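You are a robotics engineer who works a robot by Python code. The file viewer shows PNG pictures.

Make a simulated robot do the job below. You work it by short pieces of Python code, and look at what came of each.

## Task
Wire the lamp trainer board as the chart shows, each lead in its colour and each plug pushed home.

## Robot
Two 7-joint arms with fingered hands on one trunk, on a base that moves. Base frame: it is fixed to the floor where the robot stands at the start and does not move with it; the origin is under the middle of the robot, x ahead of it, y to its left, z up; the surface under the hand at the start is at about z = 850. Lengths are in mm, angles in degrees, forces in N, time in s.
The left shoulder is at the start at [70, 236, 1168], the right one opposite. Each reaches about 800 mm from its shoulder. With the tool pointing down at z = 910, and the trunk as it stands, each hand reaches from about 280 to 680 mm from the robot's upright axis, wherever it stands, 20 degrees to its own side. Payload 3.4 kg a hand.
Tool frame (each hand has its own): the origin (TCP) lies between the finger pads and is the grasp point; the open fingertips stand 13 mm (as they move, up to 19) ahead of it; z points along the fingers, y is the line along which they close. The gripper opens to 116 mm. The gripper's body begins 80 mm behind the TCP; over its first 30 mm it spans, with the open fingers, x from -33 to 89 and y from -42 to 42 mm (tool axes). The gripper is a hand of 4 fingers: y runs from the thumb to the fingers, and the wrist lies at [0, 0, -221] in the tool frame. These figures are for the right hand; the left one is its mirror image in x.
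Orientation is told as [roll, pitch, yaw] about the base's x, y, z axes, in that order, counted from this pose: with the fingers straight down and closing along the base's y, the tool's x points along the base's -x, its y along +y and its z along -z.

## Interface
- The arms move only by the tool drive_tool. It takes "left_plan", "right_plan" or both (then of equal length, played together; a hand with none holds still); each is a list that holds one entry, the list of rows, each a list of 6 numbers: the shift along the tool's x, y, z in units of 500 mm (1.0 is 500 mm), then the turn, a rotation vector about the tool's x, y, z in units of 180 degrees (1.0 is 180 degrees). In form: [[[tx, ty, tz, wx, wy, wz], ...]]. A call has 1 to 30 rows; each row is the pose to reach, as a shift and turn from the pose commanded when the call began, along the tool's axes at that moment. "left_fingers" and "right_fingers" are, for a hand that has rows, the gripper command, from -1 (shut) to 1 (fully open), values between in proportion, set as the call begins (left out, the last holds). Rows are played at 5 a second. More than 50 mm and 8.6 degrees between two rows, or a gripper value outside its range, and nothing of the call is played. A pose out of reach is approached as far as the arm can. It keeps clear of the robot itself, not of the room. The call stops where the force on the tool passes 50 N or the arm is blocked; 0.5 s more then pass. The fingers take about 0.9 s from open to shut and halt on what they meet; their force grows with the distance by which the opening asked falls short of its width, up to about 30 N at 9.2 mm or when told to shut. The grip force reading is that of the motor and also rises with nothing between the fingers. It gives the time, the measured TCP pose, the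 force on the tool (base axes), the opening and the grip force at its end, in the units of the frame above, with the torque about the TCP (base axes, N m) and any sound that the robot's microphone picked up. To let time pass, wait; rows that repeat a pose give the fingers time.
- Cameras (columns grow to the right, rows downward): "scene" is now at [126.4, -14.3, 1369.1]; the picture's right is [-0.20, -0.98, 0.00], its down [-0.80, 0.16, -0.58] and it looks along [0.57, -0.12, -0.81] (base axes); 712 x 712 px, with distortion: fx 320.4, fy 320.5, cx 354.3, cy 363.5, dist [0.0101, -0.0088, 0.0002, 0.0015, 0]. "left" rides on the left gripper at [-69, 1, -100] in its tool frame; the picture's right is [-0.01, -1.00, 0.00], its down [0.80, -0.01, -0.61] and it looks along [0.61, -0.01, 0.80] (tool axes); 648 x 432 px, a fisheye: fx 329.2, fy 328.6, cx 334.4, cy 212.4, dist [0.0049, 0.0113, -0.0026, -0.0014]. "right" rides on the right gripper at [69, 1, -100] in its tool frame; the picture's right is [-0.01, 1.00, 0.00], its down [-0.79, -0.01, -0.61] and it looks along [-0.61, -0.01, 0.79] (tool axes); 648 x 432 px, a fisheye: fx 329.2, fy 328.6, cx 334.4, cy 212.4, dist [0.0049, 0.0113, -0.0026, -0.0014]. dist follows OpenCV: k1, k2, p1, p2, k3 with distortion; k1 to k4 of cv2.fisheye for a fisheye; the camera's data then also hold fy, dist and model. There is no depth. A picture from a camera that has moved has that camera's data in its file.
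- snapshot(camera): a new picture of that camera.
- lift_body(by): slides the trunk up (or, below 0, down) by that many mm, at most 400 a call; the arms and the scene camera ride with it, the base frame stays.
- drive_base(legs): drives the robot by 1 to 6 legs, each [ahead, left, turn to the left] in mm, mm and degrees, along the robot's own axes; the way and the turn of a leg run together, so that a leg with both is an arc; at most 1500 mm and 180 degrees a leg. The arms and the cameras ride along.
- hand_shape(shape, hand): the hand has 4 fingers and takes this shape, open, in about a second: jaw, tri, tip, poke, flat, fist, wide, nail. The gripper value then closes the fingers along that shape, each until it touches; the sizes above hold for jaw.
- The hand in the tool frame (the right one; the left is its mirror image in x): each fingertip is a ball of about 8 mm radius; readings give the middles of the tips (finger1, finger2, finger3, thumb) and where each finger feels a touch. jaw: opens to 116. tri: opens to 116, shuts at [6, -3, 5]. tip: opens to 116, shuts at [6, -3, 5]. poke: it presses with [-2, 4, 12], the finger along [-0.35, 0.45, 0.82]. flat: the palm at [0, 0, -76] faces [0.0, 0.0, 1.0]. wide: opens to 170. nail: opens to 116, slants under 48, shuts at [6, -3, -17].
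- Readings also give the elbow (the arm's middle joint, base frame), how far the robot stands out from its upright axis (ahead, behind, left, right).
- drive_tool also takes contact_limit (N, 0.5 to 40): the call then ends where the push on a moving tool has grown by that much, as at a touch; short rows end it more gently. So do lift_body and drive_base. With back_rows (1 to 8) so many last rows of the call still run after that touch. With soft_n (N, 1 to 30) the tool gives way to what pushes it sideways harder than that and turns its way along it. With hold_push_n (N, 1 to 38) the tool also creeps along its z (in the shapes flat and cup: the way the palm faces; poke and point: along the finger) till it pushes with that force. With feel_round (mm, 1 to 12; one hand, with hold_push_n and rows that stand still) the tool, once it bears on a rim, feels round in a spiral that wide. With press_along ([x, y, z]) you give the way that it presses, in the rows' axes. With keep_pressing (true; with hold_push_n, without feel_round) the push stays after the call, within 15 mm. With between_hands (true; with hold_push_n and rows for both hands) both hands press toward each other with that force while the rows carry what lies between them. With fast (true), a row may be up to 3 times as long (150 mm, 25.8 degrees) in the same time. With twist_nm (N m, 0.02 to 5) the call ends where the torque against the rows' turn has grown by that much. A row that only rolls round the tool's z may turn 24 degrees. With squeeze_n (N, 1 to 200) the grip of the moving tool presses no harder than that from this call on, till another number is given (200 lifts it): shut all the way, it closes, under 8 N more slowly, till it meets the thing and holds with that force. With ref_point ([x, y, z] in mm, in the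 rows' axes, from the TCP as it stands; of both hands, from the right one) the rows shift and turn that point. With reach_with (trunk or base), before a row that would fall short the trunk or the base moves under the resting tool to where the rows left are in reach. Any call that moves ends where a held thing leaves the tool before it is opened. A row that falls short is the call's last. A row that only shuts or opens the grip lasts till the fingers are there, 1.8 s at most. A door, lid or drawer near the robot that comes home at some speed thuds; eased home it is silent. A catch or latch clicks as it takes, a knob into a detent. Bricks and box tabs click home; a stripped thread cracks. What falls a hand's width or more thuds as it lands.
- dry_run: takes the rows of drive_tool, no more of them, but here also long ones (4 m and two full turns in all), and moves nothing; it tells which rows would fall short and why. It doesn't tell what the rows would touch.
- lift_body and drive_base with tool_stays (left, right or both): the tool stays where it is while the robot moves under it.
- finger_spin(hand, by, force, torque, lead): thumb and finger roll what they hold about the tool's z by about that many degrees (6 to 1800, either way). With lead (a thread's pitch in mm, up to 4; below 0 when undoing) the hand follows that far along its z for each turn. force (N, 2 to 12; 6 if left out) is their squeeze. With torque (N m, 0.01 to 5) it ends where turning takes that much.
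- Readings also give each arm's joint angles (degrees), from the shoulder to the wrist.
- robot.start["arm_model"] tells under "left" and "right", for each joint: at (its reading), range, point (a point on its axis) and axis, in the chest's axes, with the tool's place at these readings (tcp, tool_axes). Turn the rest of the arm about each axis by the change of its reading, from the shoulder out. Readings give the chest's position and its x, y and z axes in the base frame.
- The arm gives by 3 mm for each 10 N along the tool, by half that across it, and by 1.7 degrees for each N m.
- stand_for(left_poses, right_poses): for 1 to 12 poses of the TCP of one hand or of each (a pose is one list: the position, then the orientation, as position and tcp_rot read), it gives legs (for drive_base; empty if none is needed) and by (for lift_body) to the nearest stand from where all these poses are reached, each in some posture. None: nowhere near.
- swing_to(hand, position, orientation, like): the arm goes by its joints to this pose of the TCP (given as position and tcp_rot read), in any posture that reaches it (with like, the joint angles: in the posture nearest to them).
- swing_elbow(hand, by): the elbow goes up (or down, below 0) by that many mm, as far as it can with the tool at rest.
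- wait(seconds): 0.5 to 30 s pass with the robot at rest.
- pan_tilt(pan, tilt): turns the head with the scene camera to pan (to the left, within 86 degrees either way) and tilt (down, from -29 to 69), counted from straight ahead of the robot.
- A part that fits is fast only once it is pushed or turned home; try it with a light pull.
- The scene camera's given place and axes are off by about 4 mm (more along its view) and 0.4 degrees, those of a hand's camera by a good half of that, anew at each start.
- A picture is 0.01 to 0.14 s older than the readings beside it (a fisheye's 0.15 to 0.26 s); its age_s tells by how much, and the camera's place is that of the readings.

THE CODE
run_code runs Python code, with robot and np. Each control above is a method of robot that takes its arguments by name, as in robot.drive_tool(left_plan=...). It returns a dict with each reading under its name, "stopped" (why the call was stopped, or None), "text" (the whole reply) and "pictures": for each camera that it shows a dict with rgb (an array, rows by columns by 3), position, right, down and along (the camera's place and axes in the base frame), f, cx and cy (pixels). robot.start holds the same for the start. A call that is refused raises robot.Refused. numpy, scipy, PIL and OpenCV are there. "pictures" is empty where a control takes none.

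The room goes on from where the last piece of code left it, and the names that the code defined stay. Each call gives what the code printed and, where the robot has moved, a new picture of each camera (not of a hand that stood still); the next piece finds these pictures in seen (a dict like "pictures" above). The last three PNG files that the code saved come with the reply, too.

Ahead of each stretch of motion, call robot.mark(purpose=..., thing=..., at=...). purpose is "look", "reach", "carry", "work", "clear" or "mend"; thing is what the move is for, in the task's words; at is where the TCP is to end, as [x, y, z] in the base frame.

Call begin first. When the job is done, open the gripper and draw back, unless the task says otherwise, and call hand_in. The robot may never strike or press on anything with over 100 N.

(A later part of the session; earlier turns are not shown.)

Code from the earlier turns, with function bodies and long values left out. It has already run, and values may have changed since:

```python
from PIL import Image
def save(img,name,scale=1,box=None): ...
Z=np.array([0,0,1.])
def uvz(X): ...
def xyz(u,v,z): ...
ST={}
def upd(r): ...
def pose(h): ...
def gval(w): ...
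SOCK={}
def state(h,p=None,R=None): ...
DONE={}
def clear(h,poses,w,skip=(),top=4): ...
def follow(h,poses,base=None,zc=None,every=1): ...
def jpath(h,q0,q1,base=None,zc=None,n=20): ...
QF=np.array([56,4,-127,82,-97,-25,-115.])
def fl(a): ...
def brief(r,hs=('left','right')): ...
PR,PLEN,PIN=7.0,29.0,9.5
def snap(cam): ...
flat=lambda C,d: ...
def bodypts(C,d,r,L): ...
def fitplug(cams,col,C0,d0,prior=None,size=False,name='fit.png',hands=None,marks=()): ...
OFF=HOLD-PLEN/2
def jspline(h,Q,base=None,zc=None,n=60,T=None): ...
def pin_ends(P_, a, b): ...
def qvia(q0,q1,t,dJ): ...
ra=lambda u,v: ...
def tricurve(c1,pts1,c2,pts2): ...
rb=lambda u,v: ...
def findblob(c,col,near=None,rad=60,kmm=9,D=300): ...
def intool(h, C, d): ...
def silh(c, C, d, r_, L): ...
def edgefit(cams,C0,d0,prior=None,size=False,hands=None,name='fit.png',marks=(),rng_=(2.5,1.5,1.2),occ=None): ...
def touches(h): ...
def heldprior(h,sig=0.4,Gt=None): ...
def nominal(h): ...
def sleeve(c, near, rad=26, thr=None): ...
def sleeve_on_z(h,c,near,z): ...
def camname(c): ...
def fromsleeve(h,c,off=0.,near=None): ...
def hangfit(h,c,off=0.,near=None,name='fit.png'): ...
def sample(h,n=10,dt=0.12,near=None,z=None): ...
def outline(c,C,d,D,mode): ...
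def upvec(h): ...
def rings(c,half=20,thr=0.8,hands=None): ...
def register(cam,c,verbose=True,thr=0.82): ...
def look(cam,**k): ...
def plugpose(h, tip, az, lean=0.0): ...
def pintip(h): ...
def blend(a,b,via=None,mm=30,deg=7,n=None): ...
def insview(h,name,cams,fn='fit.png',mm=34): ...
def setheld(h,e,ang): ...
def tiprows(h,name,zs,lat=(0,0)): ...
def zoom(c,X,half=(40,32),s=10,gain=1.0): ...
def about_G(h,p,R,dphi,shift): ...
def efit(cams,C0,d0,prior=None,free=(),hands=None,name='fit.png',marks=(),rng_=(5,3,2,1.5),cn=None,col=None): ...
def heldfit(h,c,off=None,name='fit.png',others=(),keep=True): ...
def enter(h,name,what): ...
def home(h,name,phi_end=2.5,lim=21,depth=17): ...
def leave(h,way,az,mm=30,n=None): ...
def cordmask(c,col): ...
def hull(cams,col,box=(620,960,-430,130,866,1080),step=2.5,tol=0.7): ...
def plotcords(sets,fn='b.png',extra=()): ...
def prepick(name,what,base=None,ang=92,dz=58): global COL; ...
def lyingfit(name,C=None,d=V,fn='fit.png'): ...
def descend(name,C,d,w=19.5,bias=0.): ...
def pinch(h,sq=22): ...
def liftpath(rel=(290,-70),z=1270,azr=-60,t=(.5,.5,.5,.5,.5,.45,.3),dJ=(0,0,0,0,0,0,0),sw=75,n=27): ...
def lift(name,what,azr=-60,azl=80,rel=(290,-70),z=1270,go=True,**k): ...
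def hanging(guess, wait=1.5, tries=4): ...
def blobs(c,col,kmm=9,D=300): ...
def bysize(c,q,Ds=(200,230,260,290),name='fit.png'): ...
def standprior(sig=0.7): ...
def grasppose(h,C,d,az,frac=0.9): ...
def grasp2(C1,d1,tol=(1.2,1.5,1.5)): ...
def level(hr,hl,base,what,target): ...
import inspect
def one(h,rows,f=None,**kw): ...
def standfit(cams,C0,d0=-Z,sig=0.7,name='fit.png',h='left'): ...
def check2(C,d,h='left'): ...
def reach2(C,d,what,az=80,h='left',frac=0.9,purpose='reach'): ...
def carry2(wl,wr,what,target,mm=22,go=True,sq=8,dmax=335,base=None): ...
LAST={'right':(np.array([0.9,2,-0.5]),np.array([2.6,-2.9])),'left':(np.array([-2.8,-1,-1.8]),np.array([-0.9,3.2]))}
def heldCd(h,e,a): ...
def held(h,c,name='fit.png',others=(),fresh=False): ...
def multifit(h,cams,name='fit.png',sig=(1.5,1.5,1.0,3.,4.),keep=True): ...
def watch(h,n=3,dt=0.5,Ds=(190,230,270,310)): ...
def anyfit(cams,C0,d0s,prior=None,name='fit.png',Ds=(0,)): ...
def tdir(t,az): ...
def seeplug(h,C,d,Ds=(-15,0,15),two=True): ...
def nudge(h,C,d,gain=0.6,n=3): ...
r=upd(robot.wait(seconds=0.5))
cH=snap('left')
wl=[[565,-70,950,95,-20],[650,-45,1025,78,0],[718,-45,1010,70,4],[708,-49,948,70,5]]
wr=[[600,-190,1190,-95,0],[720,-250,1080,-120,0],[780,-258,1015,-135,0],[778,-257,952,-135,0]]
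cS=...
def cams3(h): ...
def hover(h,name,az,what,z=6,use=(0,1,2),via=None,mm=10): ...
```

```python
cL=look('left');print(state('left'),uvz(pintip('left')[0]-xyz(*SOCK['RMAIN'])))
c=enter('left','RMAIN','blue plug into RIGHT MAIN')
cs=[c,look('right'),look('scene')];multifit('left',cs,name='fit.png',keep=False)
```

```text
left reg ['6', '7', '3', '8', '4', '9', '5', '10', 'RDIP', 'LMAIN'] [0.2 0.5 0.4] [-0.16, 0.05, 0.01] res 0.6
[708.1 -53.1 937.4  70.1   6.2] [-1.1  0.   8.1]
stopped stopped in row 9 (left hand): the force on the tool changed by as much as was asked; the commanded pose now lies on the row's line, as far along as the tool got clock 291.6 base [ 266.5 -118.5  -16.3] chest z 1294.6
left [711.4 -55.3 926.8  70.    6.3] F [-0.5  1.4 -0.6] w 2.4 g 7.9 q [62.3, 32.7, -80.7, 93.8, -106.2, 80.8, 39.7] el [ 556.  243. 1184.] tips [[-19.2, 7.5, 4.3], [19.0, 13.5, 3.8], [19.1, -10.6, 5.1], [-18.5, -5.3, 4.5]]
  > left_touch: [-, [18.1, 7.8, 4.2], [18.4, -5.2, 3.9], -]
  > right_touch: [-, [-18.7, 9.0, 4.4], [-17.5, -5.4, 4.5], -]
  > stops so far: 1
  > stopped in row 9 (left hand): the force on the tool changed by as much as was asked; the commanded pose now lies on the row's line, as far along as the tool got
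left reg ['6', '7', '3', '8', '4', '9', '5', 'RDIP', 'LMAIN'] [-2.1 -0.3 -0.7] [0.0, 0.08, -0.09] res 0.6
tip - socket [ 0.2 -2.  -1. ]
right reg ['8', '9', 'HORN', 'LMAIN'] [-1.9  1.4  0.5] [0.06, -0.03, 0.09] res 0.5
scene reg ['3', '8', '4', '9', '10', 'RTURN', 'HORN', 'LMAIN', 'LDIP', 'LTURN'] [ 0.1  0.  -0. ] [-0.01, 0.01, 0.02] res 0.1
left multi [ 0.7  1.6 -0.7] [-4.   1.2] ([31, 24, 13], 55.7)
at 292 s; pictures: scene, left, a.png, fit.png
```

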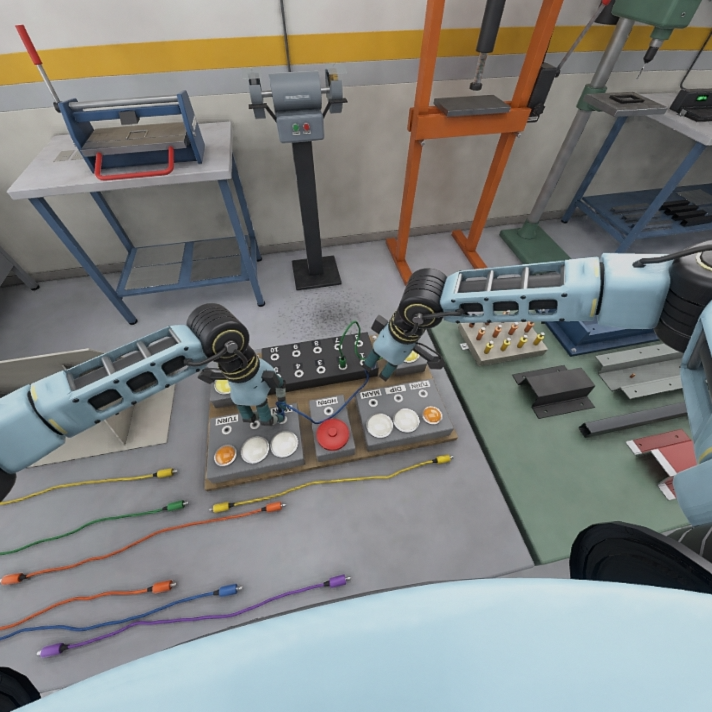

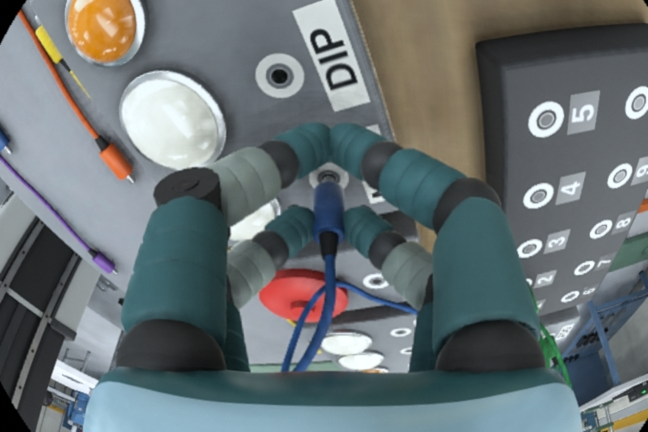

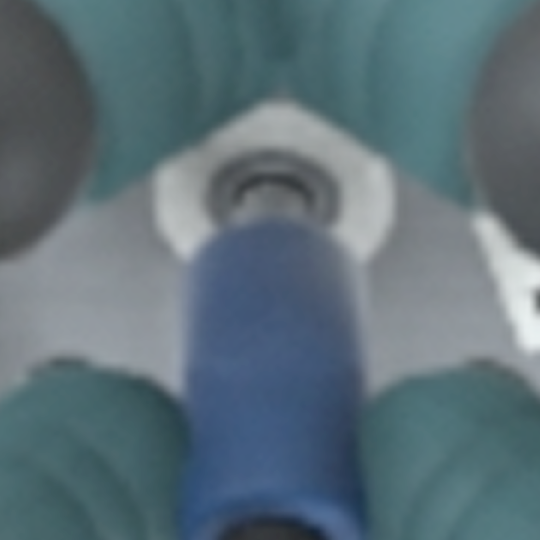

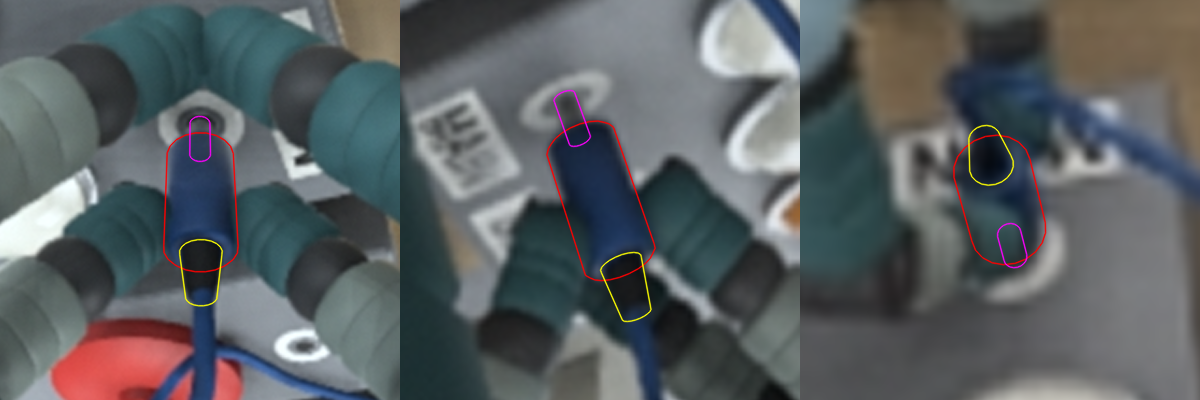

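```python
def home(h,name,phi_end=2.5,lim=18,depth=20,lat=None,sq=22,step=1.3):
    p,R=pose(h);s=state(h);dphi=max(0,phi_end-s[4]);lat=np.zeros(3) if lat is None else lat
    rows=[about_G(h,p,R,min(2.5*(i+1),dphi),-Z*z+lat*min(1,(i+1)/2)) for i,z in enumerate(np.arange(0.8,depth,step))]
    r=one(h,rows,-1,contact_limit=lim,squeeze_n=sq);brief(r,[h])
    c=look(h);S_=xyz(*SOCK[name]);print('G over face',state(h)[2]-SOCK[name][2])
    Image.fromarray(zoom(c,S_+Z*10,(45,50),6,1.4)).save('a.png');return 'snap' in r['text']
C,d=multifit('left',cs,name=None,keep=False);S_=xyz(*SOCK['RMAIN']);lat=S_-(C-d*OFF);lat[2]=0;print('hold point to axis',uvz(lat),'tip',uvz(C+d*22.5-S_))
ok=home('left','RMAIN',lat=lat*0.8);print(ok)
```

```text
left multi [ 0.7  1.6 -0.7] [-4.   1.2] ([31, 24, 13], 55.7)
hold point to axis [-0.4  1.7  0. ] tip [-0.4 -0.1 -0.9]
stopped stopped in row 15 (left hand): the force on the tool changed by as much as was asked; the commanded pose now lies on the row's line, as far along as the tool got clock 295.2 base [ 266.5 -118.5  -16.3] chest z 1294.4
left [711.  -53.9 919.   70.1   5.7] F [-0.3  0.6  3.7] w 2.9 g 22.1 q [61.2, 32.9, -80.9, 93.0, -106.6, 79.2, 38.7] el [ 557.  243. 1184.] tips [[-18.6, 6.1, 3.4], [19.3, 12.1, 3.5], [19.3, -10.4, 4.4], [-18.4, -4.2, 3.2]]
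  > left_touch: [-, [19.1, 7.9, 4.0], [18.8, -4.9, 3.8], -]
  > right_touch: [-, [-19.2, 9.3, 4.0], [-18.4, -4.7, 4.3], -]
  > heard: snap
  > stops so far: 1
  > stopped in row 15 (left hand): the force on the tool changed by as much as was asked; the commanded pose now lies on the row's line, as far along as the tool got
left reg ['6', '7', '3', '8', '4', '9', '5', 'RDIP', 'HORN'] [-1.5 -0.3  0.1] [-0.11, 0.19, 0.01] res 0.5
G over face 18.573364617332345
True
at 295 s; pictures: scene, left, a.png
```

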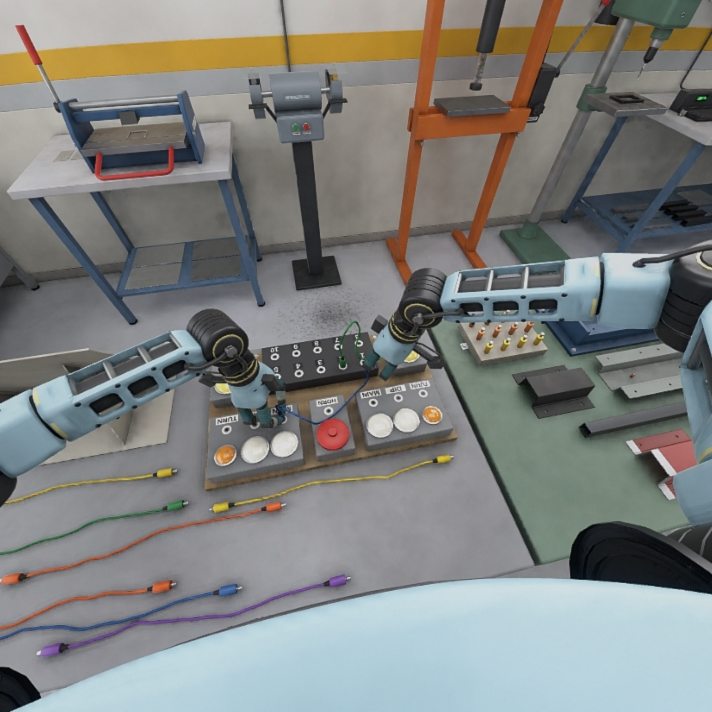

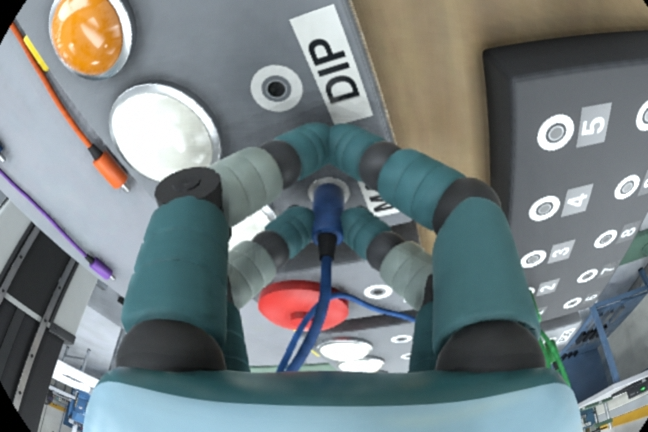

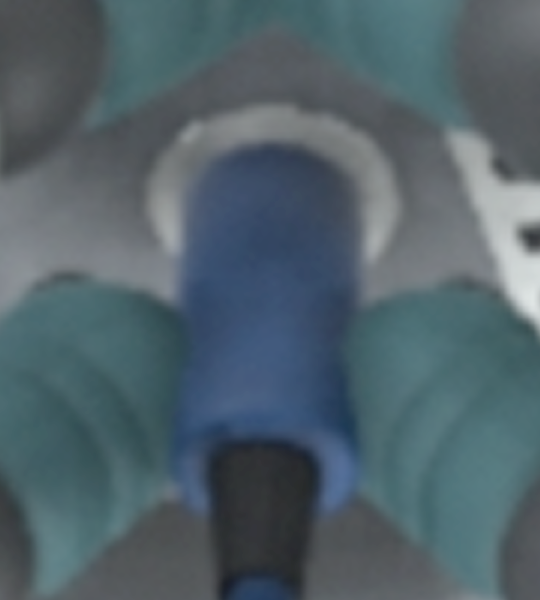

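```python
DONE['RMAIN']=SOCK['RMAIN'] if isinstance(DONE,dict) else None
rows=leave('left',[[690,-5,1000,108,0]],70,mm=25);print(len(rows),follow('left',rows),clear('left',rows[2:],25))
robot.mark(purpose='clear',thing='blue plug in RIGHT MAIN',at=fl(rows[-1][0]))
r=one('left',rows,gval(25));brief(r,['left'])
cR=look('right');cL=look('left');cS=look('scene')
g=hull([cR,cS],'g',box=(780,900,-340,-180,900,1030),step=1.5,tol=0.8);g3=hull([cR,cS,cL],'g',box=(780,900,-340,-180,900,1030),step=1.5,tol=0.8)
plotcords([g])
Image.fromarray(np.hstack([zoom(c,xyz(*SOCK['1']),(50,50),5,1.4) for c in (cR,cL,cS)])).save('a.png')
```

```text
10 end q [  60.   55.  -72.  119. -106.   77.   80.] elbow [ 500.  323. 1212.] maxerr 0.0 min margin 25 low elbow 1182 [(10.5, 'plugRMAIN', 'Btip', 0), (25.7, 'hlR', 'Atip', 0), (31.0, 'lamp-52', 'Btip', 0), (32.8, 'lamp3', 'Atip', 0)]
stopped None clock 297.9 base [ 266.5 -118.5  -16.3] chest z 1294.7
left [ 690.    -7.3 1000.5  107.9    0.8] F [-0.2 -0.9 -0.6] w 25.0 g 0.1 q [59.8, 53.7, -71.8, 119.9, -106.5, 78.7, 81.1] el [ 502.  322. 1210.] tips [[-18.7, 20.2, 3.1], [19.3, 21.2, 5.4], [18.6, -21.3, 5.4], [-18.9, -20.1, 5.1]]
  > right_touch: [-, [-18.8, 9.5, 4.4], [-18.9, -4.9, 3.7], -]
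  > stops so far: 1
right reg ['8', '9', 'HORN', 'LMAIN'] [-1.8  1.8  0.6] [0.06, -0.04, 0.09] res 0.3
left reg ['1', '4', 'RDIP', 'LMAIN', 'LDIP', 'LTURN', 'RFOG'] [ 0.2 -0.8  0.7] [-0.06, -0.04, -0.32] res 0.4
scene reg ['3', '8', '4', '9', '5', '10', 'RDIP', 'HORN', 'LMAIN', 'LDIP', 'LTURN', 'RFOG'] [ 0.1  0.  -0.1] [0.0, 0.01, 0.02] res 0.2
at 298 s; pictures: scene, left, b.png, a.png
```

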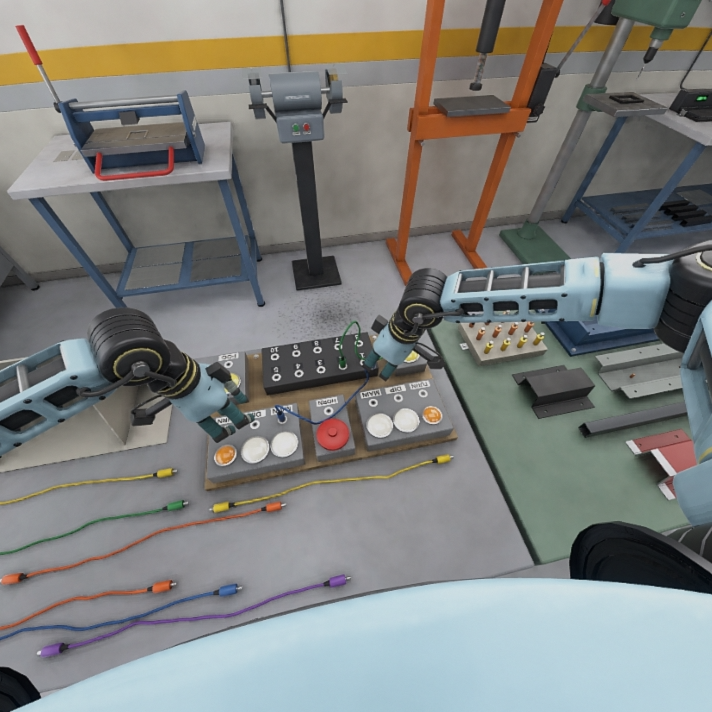

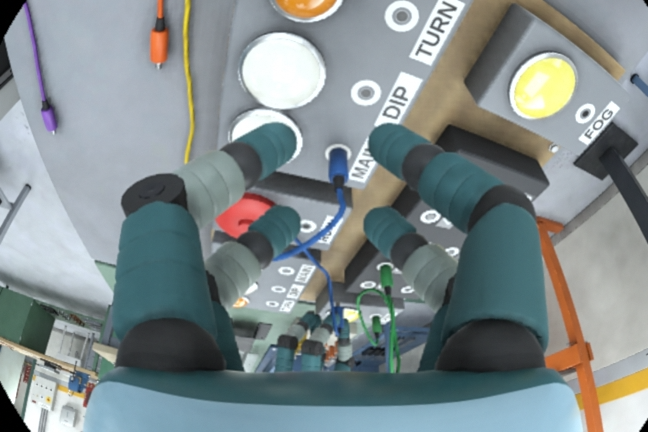

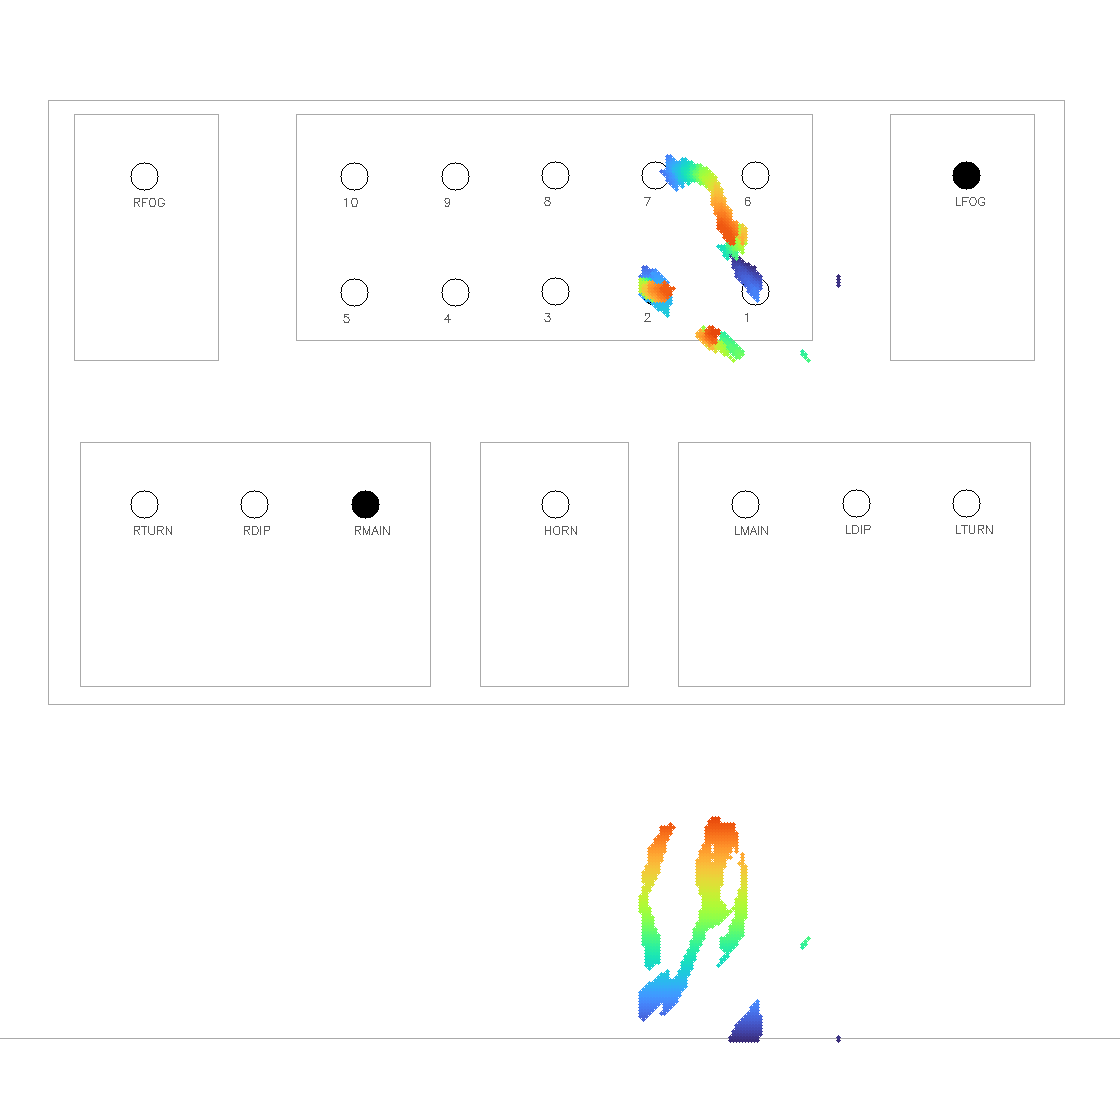

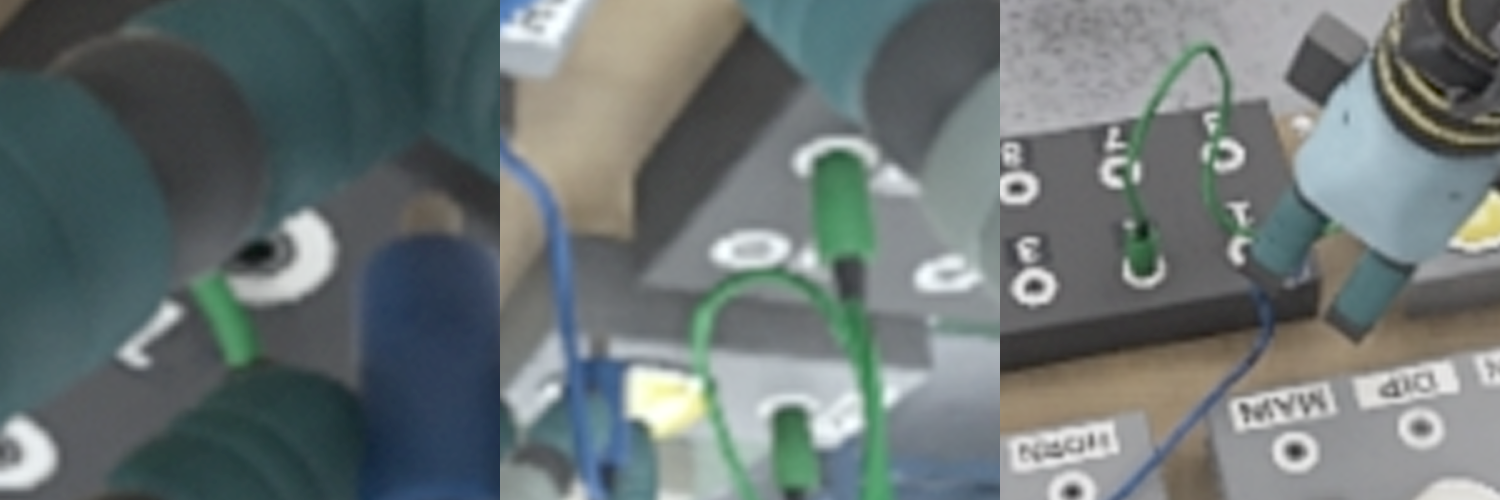

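```python
ga=hull([cL,cS],'g',box=(790,860,-330,-215,900,1030),step=1.2,tol=0.6);gb=hull([cL,cR],'g',box=(790,860,-330,-215,900,1030),step=1.2,tol=0.6)
for nm,g in(('LS',ga),('LR',gb),('all',g3)):
    print(nm)
    for v in range(-330,-215,6):
        m=(g[:,1]>=v)&(g[:,1]<v+6)&(g[:,2]<945)
        if m.any(): print(' ',g[m].mean(0).round(1),g[m].std(0).round(1),m.sum())
plotcords([ga,gb])
```

```text
LS
  [ 818.9 -288.1  901.7] [1.7 0.4 1.6] 20
  [ 815.4 -284.4  906.2] [2.9 1.6 4. ] 227
  [ 812.  -280.4  910.2] [2.  0.6 3. ] 36
  [ 819.4 -248.   907.4] [2.3 1.5 1.7] 93
  [ 820.4 -241.7  914.8] [14.7  1.6 13.8] 382
  [ 831.2 -236.   919.4] [11.2  1.6 13.7] 1204
  [ 831.9 -230.9  928. ] [5.7 1.6 8.2] 844
  [ 829.8 -226.8  935.2] [1.2 0.  3. ] 24
LR
  [ 846.6 -327.8  922.8] [9.1 1.9 5.2] 341
  [ 833.3 -320.6  916.9] [3.4 1.7 3.2] 104
  [ 828.6 -314.5  910.8] [2.8 1.7 2.8] 68
  [ 824.8 -308.3  907.8] [1.8 1.7 1.9] 93
  [ 822.4 -302.3  905.7] [2.1 1.7 2.4] 111
  [ 820.2 -296.3  904.4] [2.5 1.7 2.4] 133
  [ 818.4 -291.3  903.3] [2.6 1.3 2.3] 100
  [ 804.  -259.2  921.5] [2.  1.2 3.4] 122
  [ 806.4 -255.   919.1] [4.2 1.6 6.4] 178
  [ 817.8 -248.4  907.7] [2.5 1.7 1.8] 108
  [ 820.3 -243.1  909.1] [2.9 1.5 2.3] 81
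  [ 830.2 -236.2  904.3] [ 2.7  1.6 11.1] 71
  [ 820.9 -230.6  939.4] [21.3  1.7 10.9] 58
  [ 791.  -225.2  942.8] [0.9 1.5 1.4] 34
  [ 790.  -220.8  944.4] [0. 0. 0.] 1
all
  [ 819.6 -289.   900.6] [1.5 0.  0.7] 5
  [ 818.5 -248.3  907.5] [2.1 1.2 1.7] 42
  [ 819.6 -243.7  909.1] [2.5 1.5 2. ] 56
  [ 829.6 -237.7  901.7] [2.5 1.4 2. ] 26
  [ 836.2 -231.9  941.4] [1.6 1.4 1.9] 15
at 298 s; pictures: b.png
```

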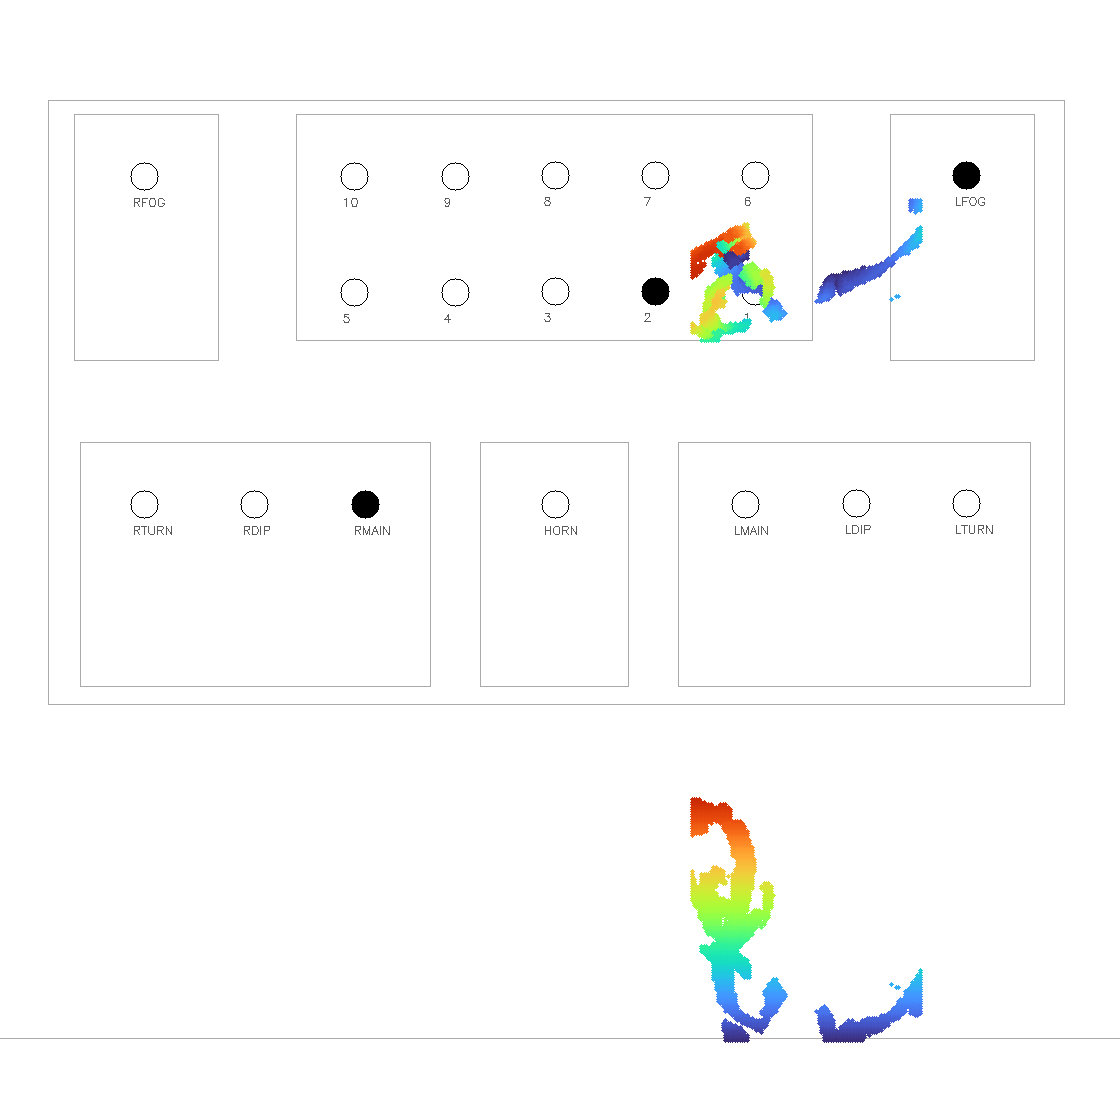

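```python
multifit('right',[cR,cL],name=None)
S1=np.array(SOCK['1']);P=lambda du,dv,dz:plugpose('right',xyz(*(S1+[du,dv,dz])),-135)
rows=[P(-27,-3,13),P(-20,0,6),P(-13,1,3.5),P(-6,1,3),P(1,1,3),P(7,1,3),P(13,1,3),P(17,1,3),P(18,1,3),P(13,1,3.5),P(6,0,4.5),P(1,0,5),P(0,0,5),P(0,0,5)]
print(state('right',*rows[0]),clear('right',rows,14))
robot.mark(purpose='carry',thing='blue plug to socket 1, nudging the green cord aside',at=fl(rows[-1][0]))
r=one('right',rows,contact_limit=4);brief(r,['right'])
cs=cams3('right');multifit('right',cs[:2],name=None);insview('right','1',cs)
```

```text
right multi [ 1.5  2.  -1.9] [ 2.8 -1.7] ([32, 19], 32.4)
[ 789.6 -251.1  941.1  225.    -2.8] [(11.0, 'fuse', 'Atip', 8), (22.5, 'hlL', 'Atip', 1), (22.9, 'plug2', 'Bfin', 8), (28.6, 'fogL', 'Afin', 3)]
stopped None clock 302.2 base [ 266.5 -118.5  -16.3] chest z 1294.7
right [ 817.6 -249.2  932.8 -134.9   -2.7] F [0.1 0.4 0.5] w 2.1 g 8.4 q [85.0, 40.5, -110.0, 89.7, -94.2, 48.7, 95.6] el [ 561. -509. 1268.] tips [[19.6, 7.7, 4.3], [-19.1, 15.0, 3.7], [-18.8, -10.3, 4.3], [19.3, -4.2, 4.2]]
  > right_touch: [-, [-19.2, 9.2, 3.4], [-17.8, -4.8, 4.4], -]
  > stops so far: 1
right multi [ 1.2  1.9 -1.5] [ 3.1 -1.8] ([32, 17], 23.0)
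tip - socket [ 0.5 -0.3  5. ] lean [-0.2 -0.1]
at 302 s; pictures: scene, right, fit.png
```

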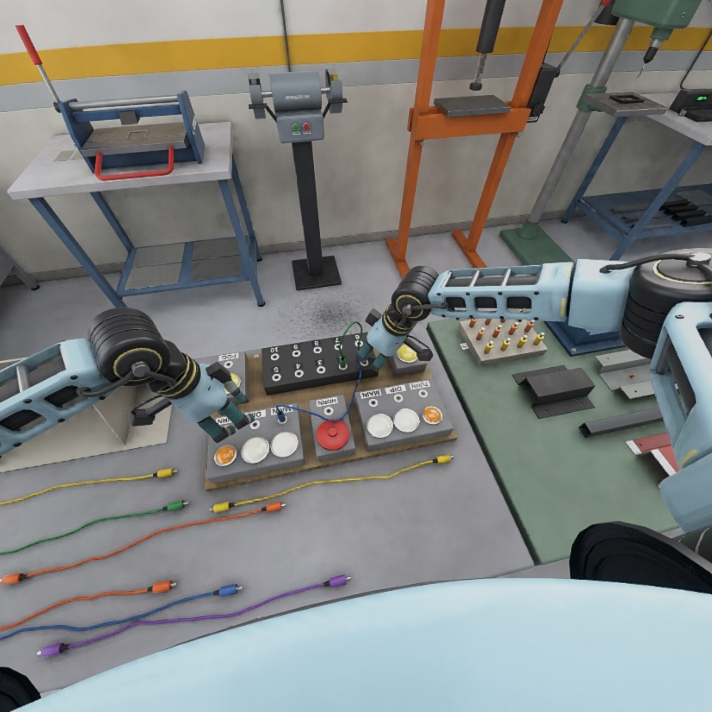

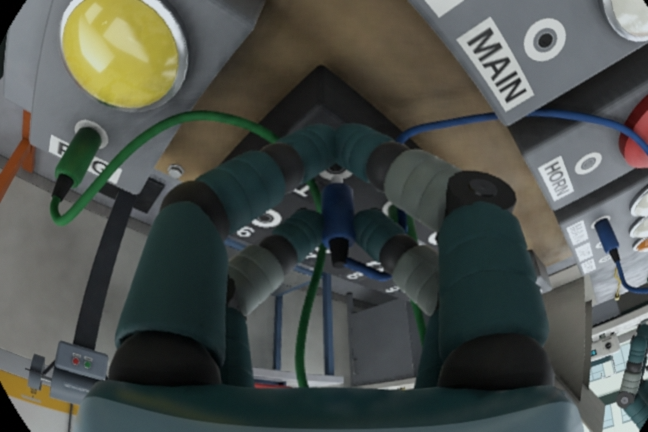

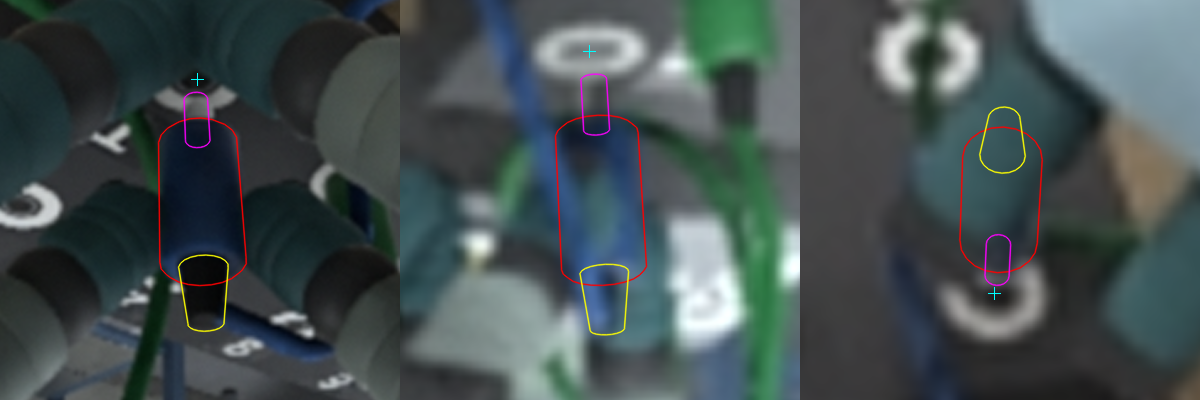

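```python
def enter(h,name,what,gain=0.7):
    robot.mark(purpose='work',thing=what,at=fl(tiprows(h,name,[-PIN])[0][0]))
    e=uvz(pintip(h)[0]-xyz(*SOCK[name]));z0=e[2]
    zs=[z for z in (9,6,3.5,2,1,0,-1,-2,-3,-4,-5) if z<z0-1]
    rows=tiprows(h,name,zs,lat=e[:2]*(1-gain))
    r=one(h,rows,contact_limit=4);brief(r,[h])
    c=look(h);S_=xyz(*SOCK[name]);print('tip - socket',uvz(pintip(h)[0]-S_))
    Image.fromarray(zoom(c,S_+Z*8,(45,45),6,1.6)).save('a.png');return c
def seat(h,name,cams,keep=False):
    C,d=multifit(h,cams,name='fit.png',keep=keep,sig=(0.8,1.0,0.7,4.,4.));S_=xyz(*SOCK[name]);lat=S_-(C-d*OFF);lat[2]=0;print('hold point to axis',uvz(lat),'tip',uvz(C+d*22.5-S_));return lat,uvz(C+d*22.5-S_)
c=enter('right','1','blue plug into socket 1')
lat,e=seat('right','1',[c,look('left',verbose=False)])
```

```text
stopped stopped in row 9 (right hand): the force on the tool changed by as much as was asked; the commanded pose now lies on the row's line, as far along as the tool got clock 304.9 base [ 266.5 -118.5  -16.3] chest z 1294.6
right [ 816.3 -249.2  925.9 -134.9   -2.7] F [ 1.2 -0.5  0.3] w 2.1 g 8.1 q [84.0, 40.1, -110.1, 88.9, -94.6, 48.0, 95.4] el [ 561. -511. 1262.] tips [[19.6, 7.7, 4.3], [-19.1, 15.0, 3.7], [-18.8, -10.3, 4.3], [19.3, -4.2, 4.2]]
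  > right_touch: [-, [-19.9, 8.7, 4.0], [-18.7, -5.4, 3.9], -]
  > stops so far: 1
  > stopped in row 9 (right hand): the force on the tool changed by as much as was asked; the commanded pose now lies on the row's line, as far along as the tool got
right reg ['HORN', 'LMAIN'] [-1.3  0.8 -0.4] [-0.03, 0.0, 0.05] res 0.2
tip - socket [-0.1 -1.3 -2.7]
right multi [ 0.7  2.  -1.4] [ 3.8 -3. ] ([31, 17], 27.7)
hold point to axis [-0.3  0.8  0. ] tip [ 0.4 -1.6 -2.7]
at 305 s; pictures: scene, right, a.png, fit.png
```

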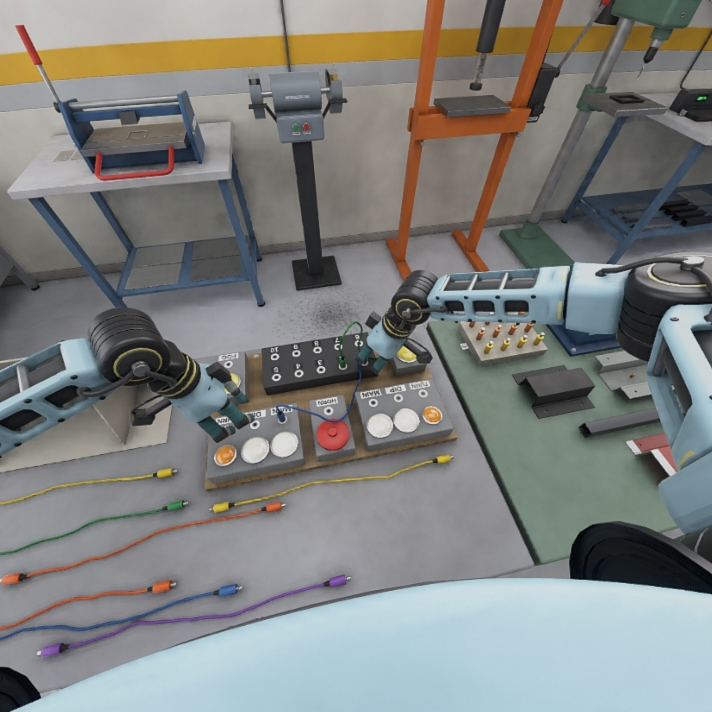

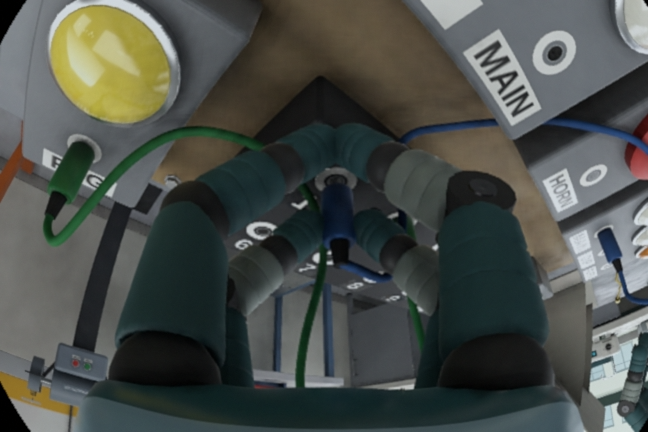

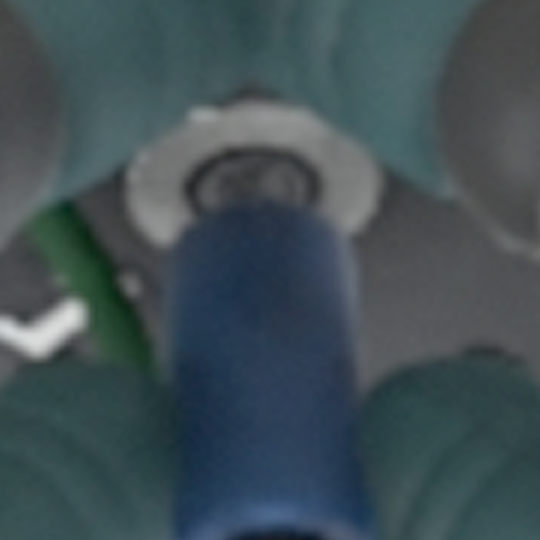

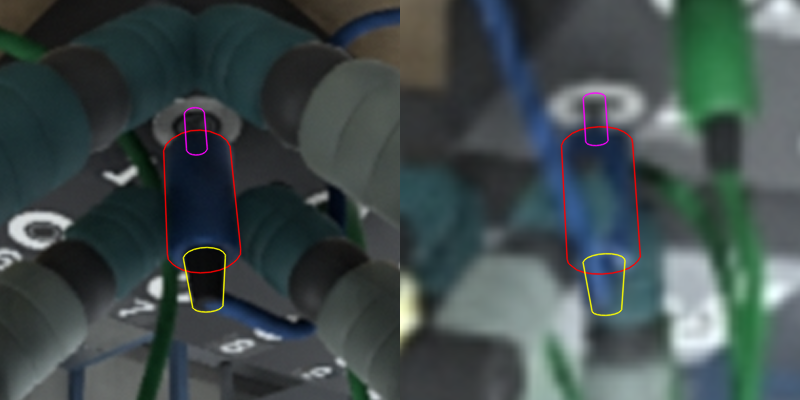

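```python
ok=home('right','1',phi_end=4,lat=lat*0.6);print(ok)
cL=look('left',verbose=False);Image.fromarray(zoom(cL,xyz(*SOCK['1'])+Z*10,(30,30),9,1.6)).save('b.png')
```

```text
stopped stopped in row 15 (right hand): the force on the tool changed by as much as was asked; the commanded pose now lies on the row's line, as far along as the tool got clock 308.5 base [ 266.5 -118.5  -16.3] chest z 1296.2
right [ 819.4 -248.4  919.  -135.1    3.8] F [-0.2 -2.   4.1] w 2.6 g 22.0 q [83.9, 34.6, -109.9, 82.6, -91.3, 54.8, 93.9] el [ 573. -485. 1261.] tips [[18.2, 5.8, 3.9], [-19.2, 13.8, 3.9], [-19.2, -9.0, 4.2], [19.4, -2.8, 4.0]]
  > right_touch: [-, [-18.9, 9.4, 3.6], [-18.8, -3.8, 3.9], -]
  > heard: snap
  > stops so far: 1
  > stopped in row 15 (right hand): the force on the tool changed by as much as was asked; the commanded pose now lies on the row's line, as far along as the tool got
right reg ['8', 'HORN', 'LMAIN'] [-0.5  0.9 -0.5] [0.01, -0.25, 0.29] res 0.4
G over face 17.14591228199754
True
at 308 s; pictures: scene, right, a.png, b.png
```

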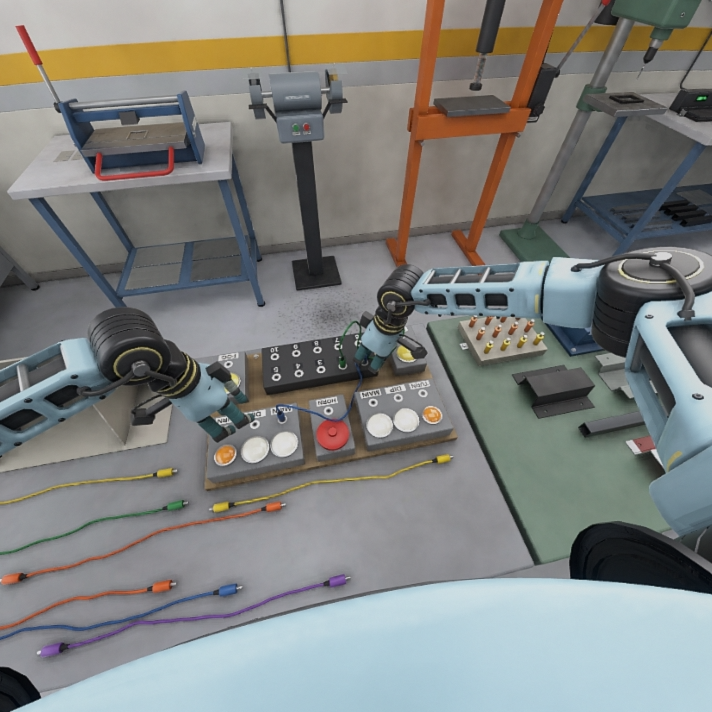

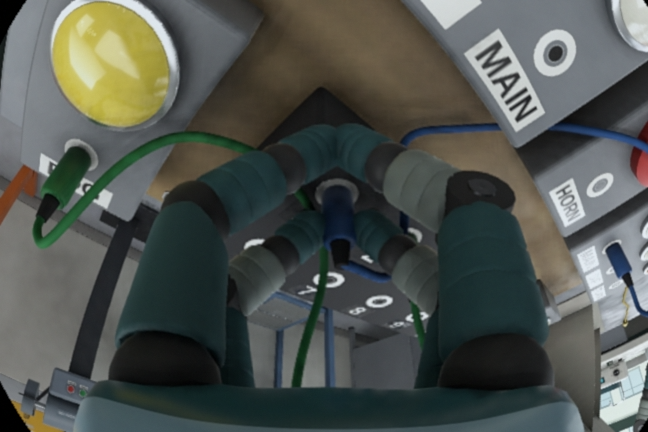

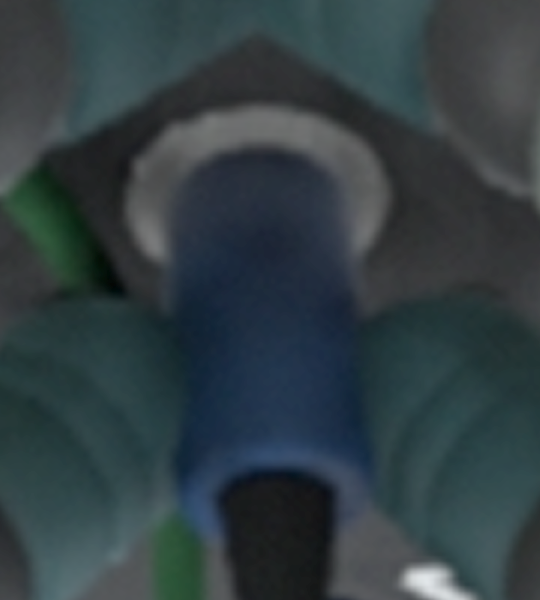

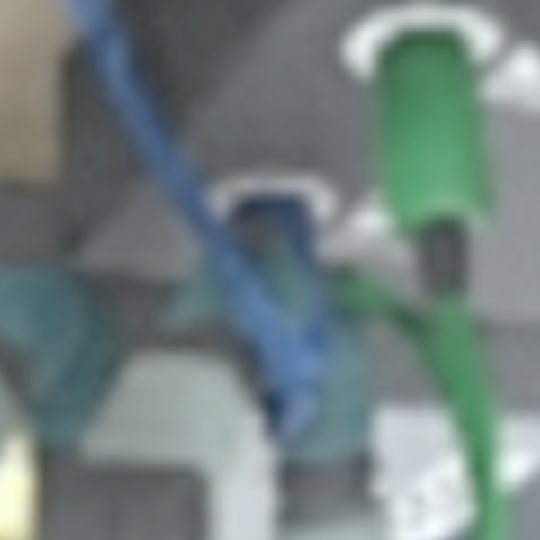

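```python
DONE['1']=SOCK['1']
import linecache
ks=[k for k in linecache.cache if k.startswith('<')];print(len(ks),ks[-3:])
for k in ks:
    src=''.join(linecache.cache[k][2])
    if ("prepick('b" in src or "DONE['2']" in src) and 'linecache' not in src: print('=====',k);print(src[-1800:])
```

```text
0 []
at 308 s; pictures: none, as the robot has not moved
```

```python
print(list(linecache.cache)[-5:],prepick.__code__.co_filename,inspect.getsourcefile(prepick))
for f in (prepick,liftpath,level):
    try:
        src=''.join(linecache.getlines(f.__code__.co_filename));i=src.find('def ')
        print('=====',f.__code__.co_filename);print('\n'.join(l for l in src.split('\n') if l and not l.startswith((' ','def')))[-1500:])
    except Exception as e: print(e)
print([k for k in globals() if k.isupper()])
print(QF)
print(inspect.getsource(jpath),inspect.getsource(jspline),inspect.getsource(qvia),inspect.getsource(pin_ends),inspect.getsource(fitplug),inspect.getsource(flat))
```

```text
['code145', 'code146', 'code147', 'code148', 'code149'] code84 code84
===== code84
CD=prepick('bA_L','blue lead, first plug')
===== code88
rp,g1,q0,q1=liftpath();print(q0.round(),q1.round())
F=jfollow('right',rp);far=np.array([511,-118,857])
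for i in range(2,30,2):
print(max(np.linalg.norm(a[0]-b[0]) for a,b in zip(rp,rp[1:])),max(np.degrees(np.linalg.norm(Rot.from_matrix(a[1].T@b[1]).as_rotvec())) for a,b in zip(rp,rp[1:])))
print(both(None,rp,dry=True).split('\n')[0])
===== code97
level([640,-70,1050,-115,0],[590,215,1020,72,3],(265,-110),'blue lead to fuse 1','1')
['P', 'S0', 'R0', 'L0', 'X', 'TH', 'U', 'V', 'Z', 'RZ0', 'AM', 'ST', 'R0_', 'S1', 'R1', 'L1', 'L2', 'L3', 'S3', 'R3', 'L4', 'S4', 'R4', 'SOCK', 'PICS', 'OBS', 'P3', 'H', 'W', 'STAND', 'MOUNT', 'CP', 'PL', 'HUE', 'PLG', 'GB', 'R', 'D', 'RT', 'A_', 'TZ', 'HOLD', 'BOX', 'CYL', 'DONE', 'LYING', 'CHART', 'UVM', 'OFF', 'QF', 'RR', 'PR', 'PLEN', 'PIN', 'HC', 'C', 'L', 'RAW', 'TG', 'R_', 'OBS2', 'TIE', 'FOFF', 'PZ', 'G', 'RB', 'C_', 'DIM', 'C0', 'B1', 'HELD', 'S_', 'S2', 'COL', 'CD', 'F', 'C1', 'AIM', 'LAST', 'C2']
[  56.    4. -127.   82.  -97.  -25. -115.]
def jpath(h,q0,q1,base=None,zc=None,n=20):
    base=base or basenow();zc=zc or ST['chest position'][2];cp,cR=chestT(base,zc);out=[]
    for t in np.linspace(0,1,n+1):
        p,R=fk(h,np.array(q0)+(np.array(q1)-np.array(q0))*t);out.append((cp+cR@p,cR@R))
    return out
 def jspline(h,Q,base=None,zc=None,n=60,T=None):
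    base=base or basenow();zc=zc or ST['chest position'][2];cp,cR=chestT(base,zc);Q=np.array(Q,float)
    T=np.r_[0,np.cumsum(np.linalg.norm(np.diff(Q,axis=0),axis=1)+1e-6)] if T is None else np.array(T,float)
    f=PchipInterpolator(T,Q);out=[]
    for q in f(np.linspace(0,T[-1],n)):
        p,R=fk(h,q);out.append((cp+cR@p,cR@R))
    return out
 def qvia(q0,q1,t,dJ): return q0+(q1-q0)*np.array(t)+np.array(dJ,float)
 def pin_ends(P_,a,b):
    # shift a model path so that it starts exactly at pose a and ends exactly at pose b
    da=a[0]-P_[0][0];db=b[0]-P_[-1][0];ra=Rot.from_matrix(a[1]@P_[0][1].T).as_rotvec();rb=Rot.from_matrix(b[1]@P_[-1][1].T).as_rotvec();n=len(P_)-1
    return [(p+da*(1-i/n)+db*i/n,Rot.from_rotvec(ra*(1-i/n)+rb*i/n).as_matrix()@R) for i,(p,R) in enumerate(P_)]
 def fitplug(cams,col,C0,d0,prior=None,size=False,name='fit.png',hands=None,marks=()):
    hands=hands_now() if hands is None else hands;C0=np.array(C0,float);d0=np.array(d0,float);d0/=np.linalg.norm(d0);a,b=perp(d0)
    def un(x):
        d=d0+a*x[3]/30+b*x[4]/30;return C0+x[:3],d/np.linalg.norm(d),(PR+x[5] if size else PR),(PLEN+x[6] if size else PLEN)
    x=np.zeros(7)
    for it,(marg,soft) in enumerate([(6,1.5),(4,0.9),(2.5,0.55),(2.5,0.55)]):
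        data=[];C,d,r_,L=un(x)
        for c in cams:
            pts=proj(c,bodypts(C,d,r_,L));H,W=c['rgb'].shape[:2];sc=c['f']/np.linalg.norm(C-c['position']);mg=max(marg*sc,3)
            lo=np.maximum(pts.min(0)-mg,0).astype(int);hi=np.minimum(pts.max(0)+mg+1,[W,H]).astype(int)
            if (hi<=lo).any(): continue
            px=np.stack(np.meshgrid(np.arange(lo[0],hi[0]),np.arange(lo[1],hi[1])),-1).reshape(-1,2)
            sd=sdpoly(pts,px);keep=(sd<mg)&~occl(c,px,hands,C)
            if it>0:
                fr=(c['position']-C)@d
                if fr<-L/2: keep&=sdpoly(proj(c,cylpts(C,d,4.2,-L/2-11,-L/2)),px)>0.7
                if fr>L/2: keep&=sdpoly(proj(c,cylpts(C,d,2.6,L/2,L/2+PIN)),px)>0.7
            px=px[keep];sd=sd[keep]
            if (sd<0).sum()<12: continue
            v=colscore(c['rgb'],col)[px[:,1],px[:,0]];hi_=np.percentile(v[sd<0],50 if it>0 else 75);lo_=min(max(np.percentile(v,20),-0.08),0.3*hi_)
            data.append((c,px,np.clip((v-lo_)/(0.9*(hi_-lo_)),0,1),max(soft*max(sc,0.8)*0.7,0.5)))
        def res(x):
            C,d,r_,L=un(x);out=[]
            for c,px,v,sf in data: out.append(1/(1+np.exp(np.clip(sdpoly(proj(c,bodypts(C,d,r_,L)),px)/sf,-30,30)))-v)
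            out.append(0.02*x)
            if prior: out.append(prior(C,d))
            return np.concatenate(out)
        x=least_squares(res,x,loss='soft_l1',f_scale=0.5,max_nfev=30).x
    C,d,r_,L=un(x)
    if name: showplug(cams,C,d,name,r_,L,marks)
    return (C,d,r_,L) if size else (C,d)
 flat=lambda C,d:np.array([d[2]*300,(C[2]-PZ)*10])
at 308 s; pictures: none, as the robot has not moved
```

```python
for n in ('S0','S1','S2','S3','S4'):
    o=globals()[n]
    if isinstance(o,dict): print(n,uvz(o['position']),uvz(np.array(o['along'])*100))
ims=[globals()[n]['rgb'] for n in('S0','S1','S3','S4') if isinstance(globals()[n],dict)]
Image.fromarray(np.hstack(ims[:2])).save('a.png');Image.fromarray(np.hstack(ims[2:])).save('b.png')
```

```text
S0 [ 125.4   21.1 1369.1] [ 58.1   4.4 -81.3]
S3 [ 379.4 -153.4 1414. ] [ 57.1 -11.7 -81.3]
S4 [ 378.8 -154.3 1410.5] [ 57.1 -11.6 -81.3]
at 308 s; pictures: a.png, b.png
```

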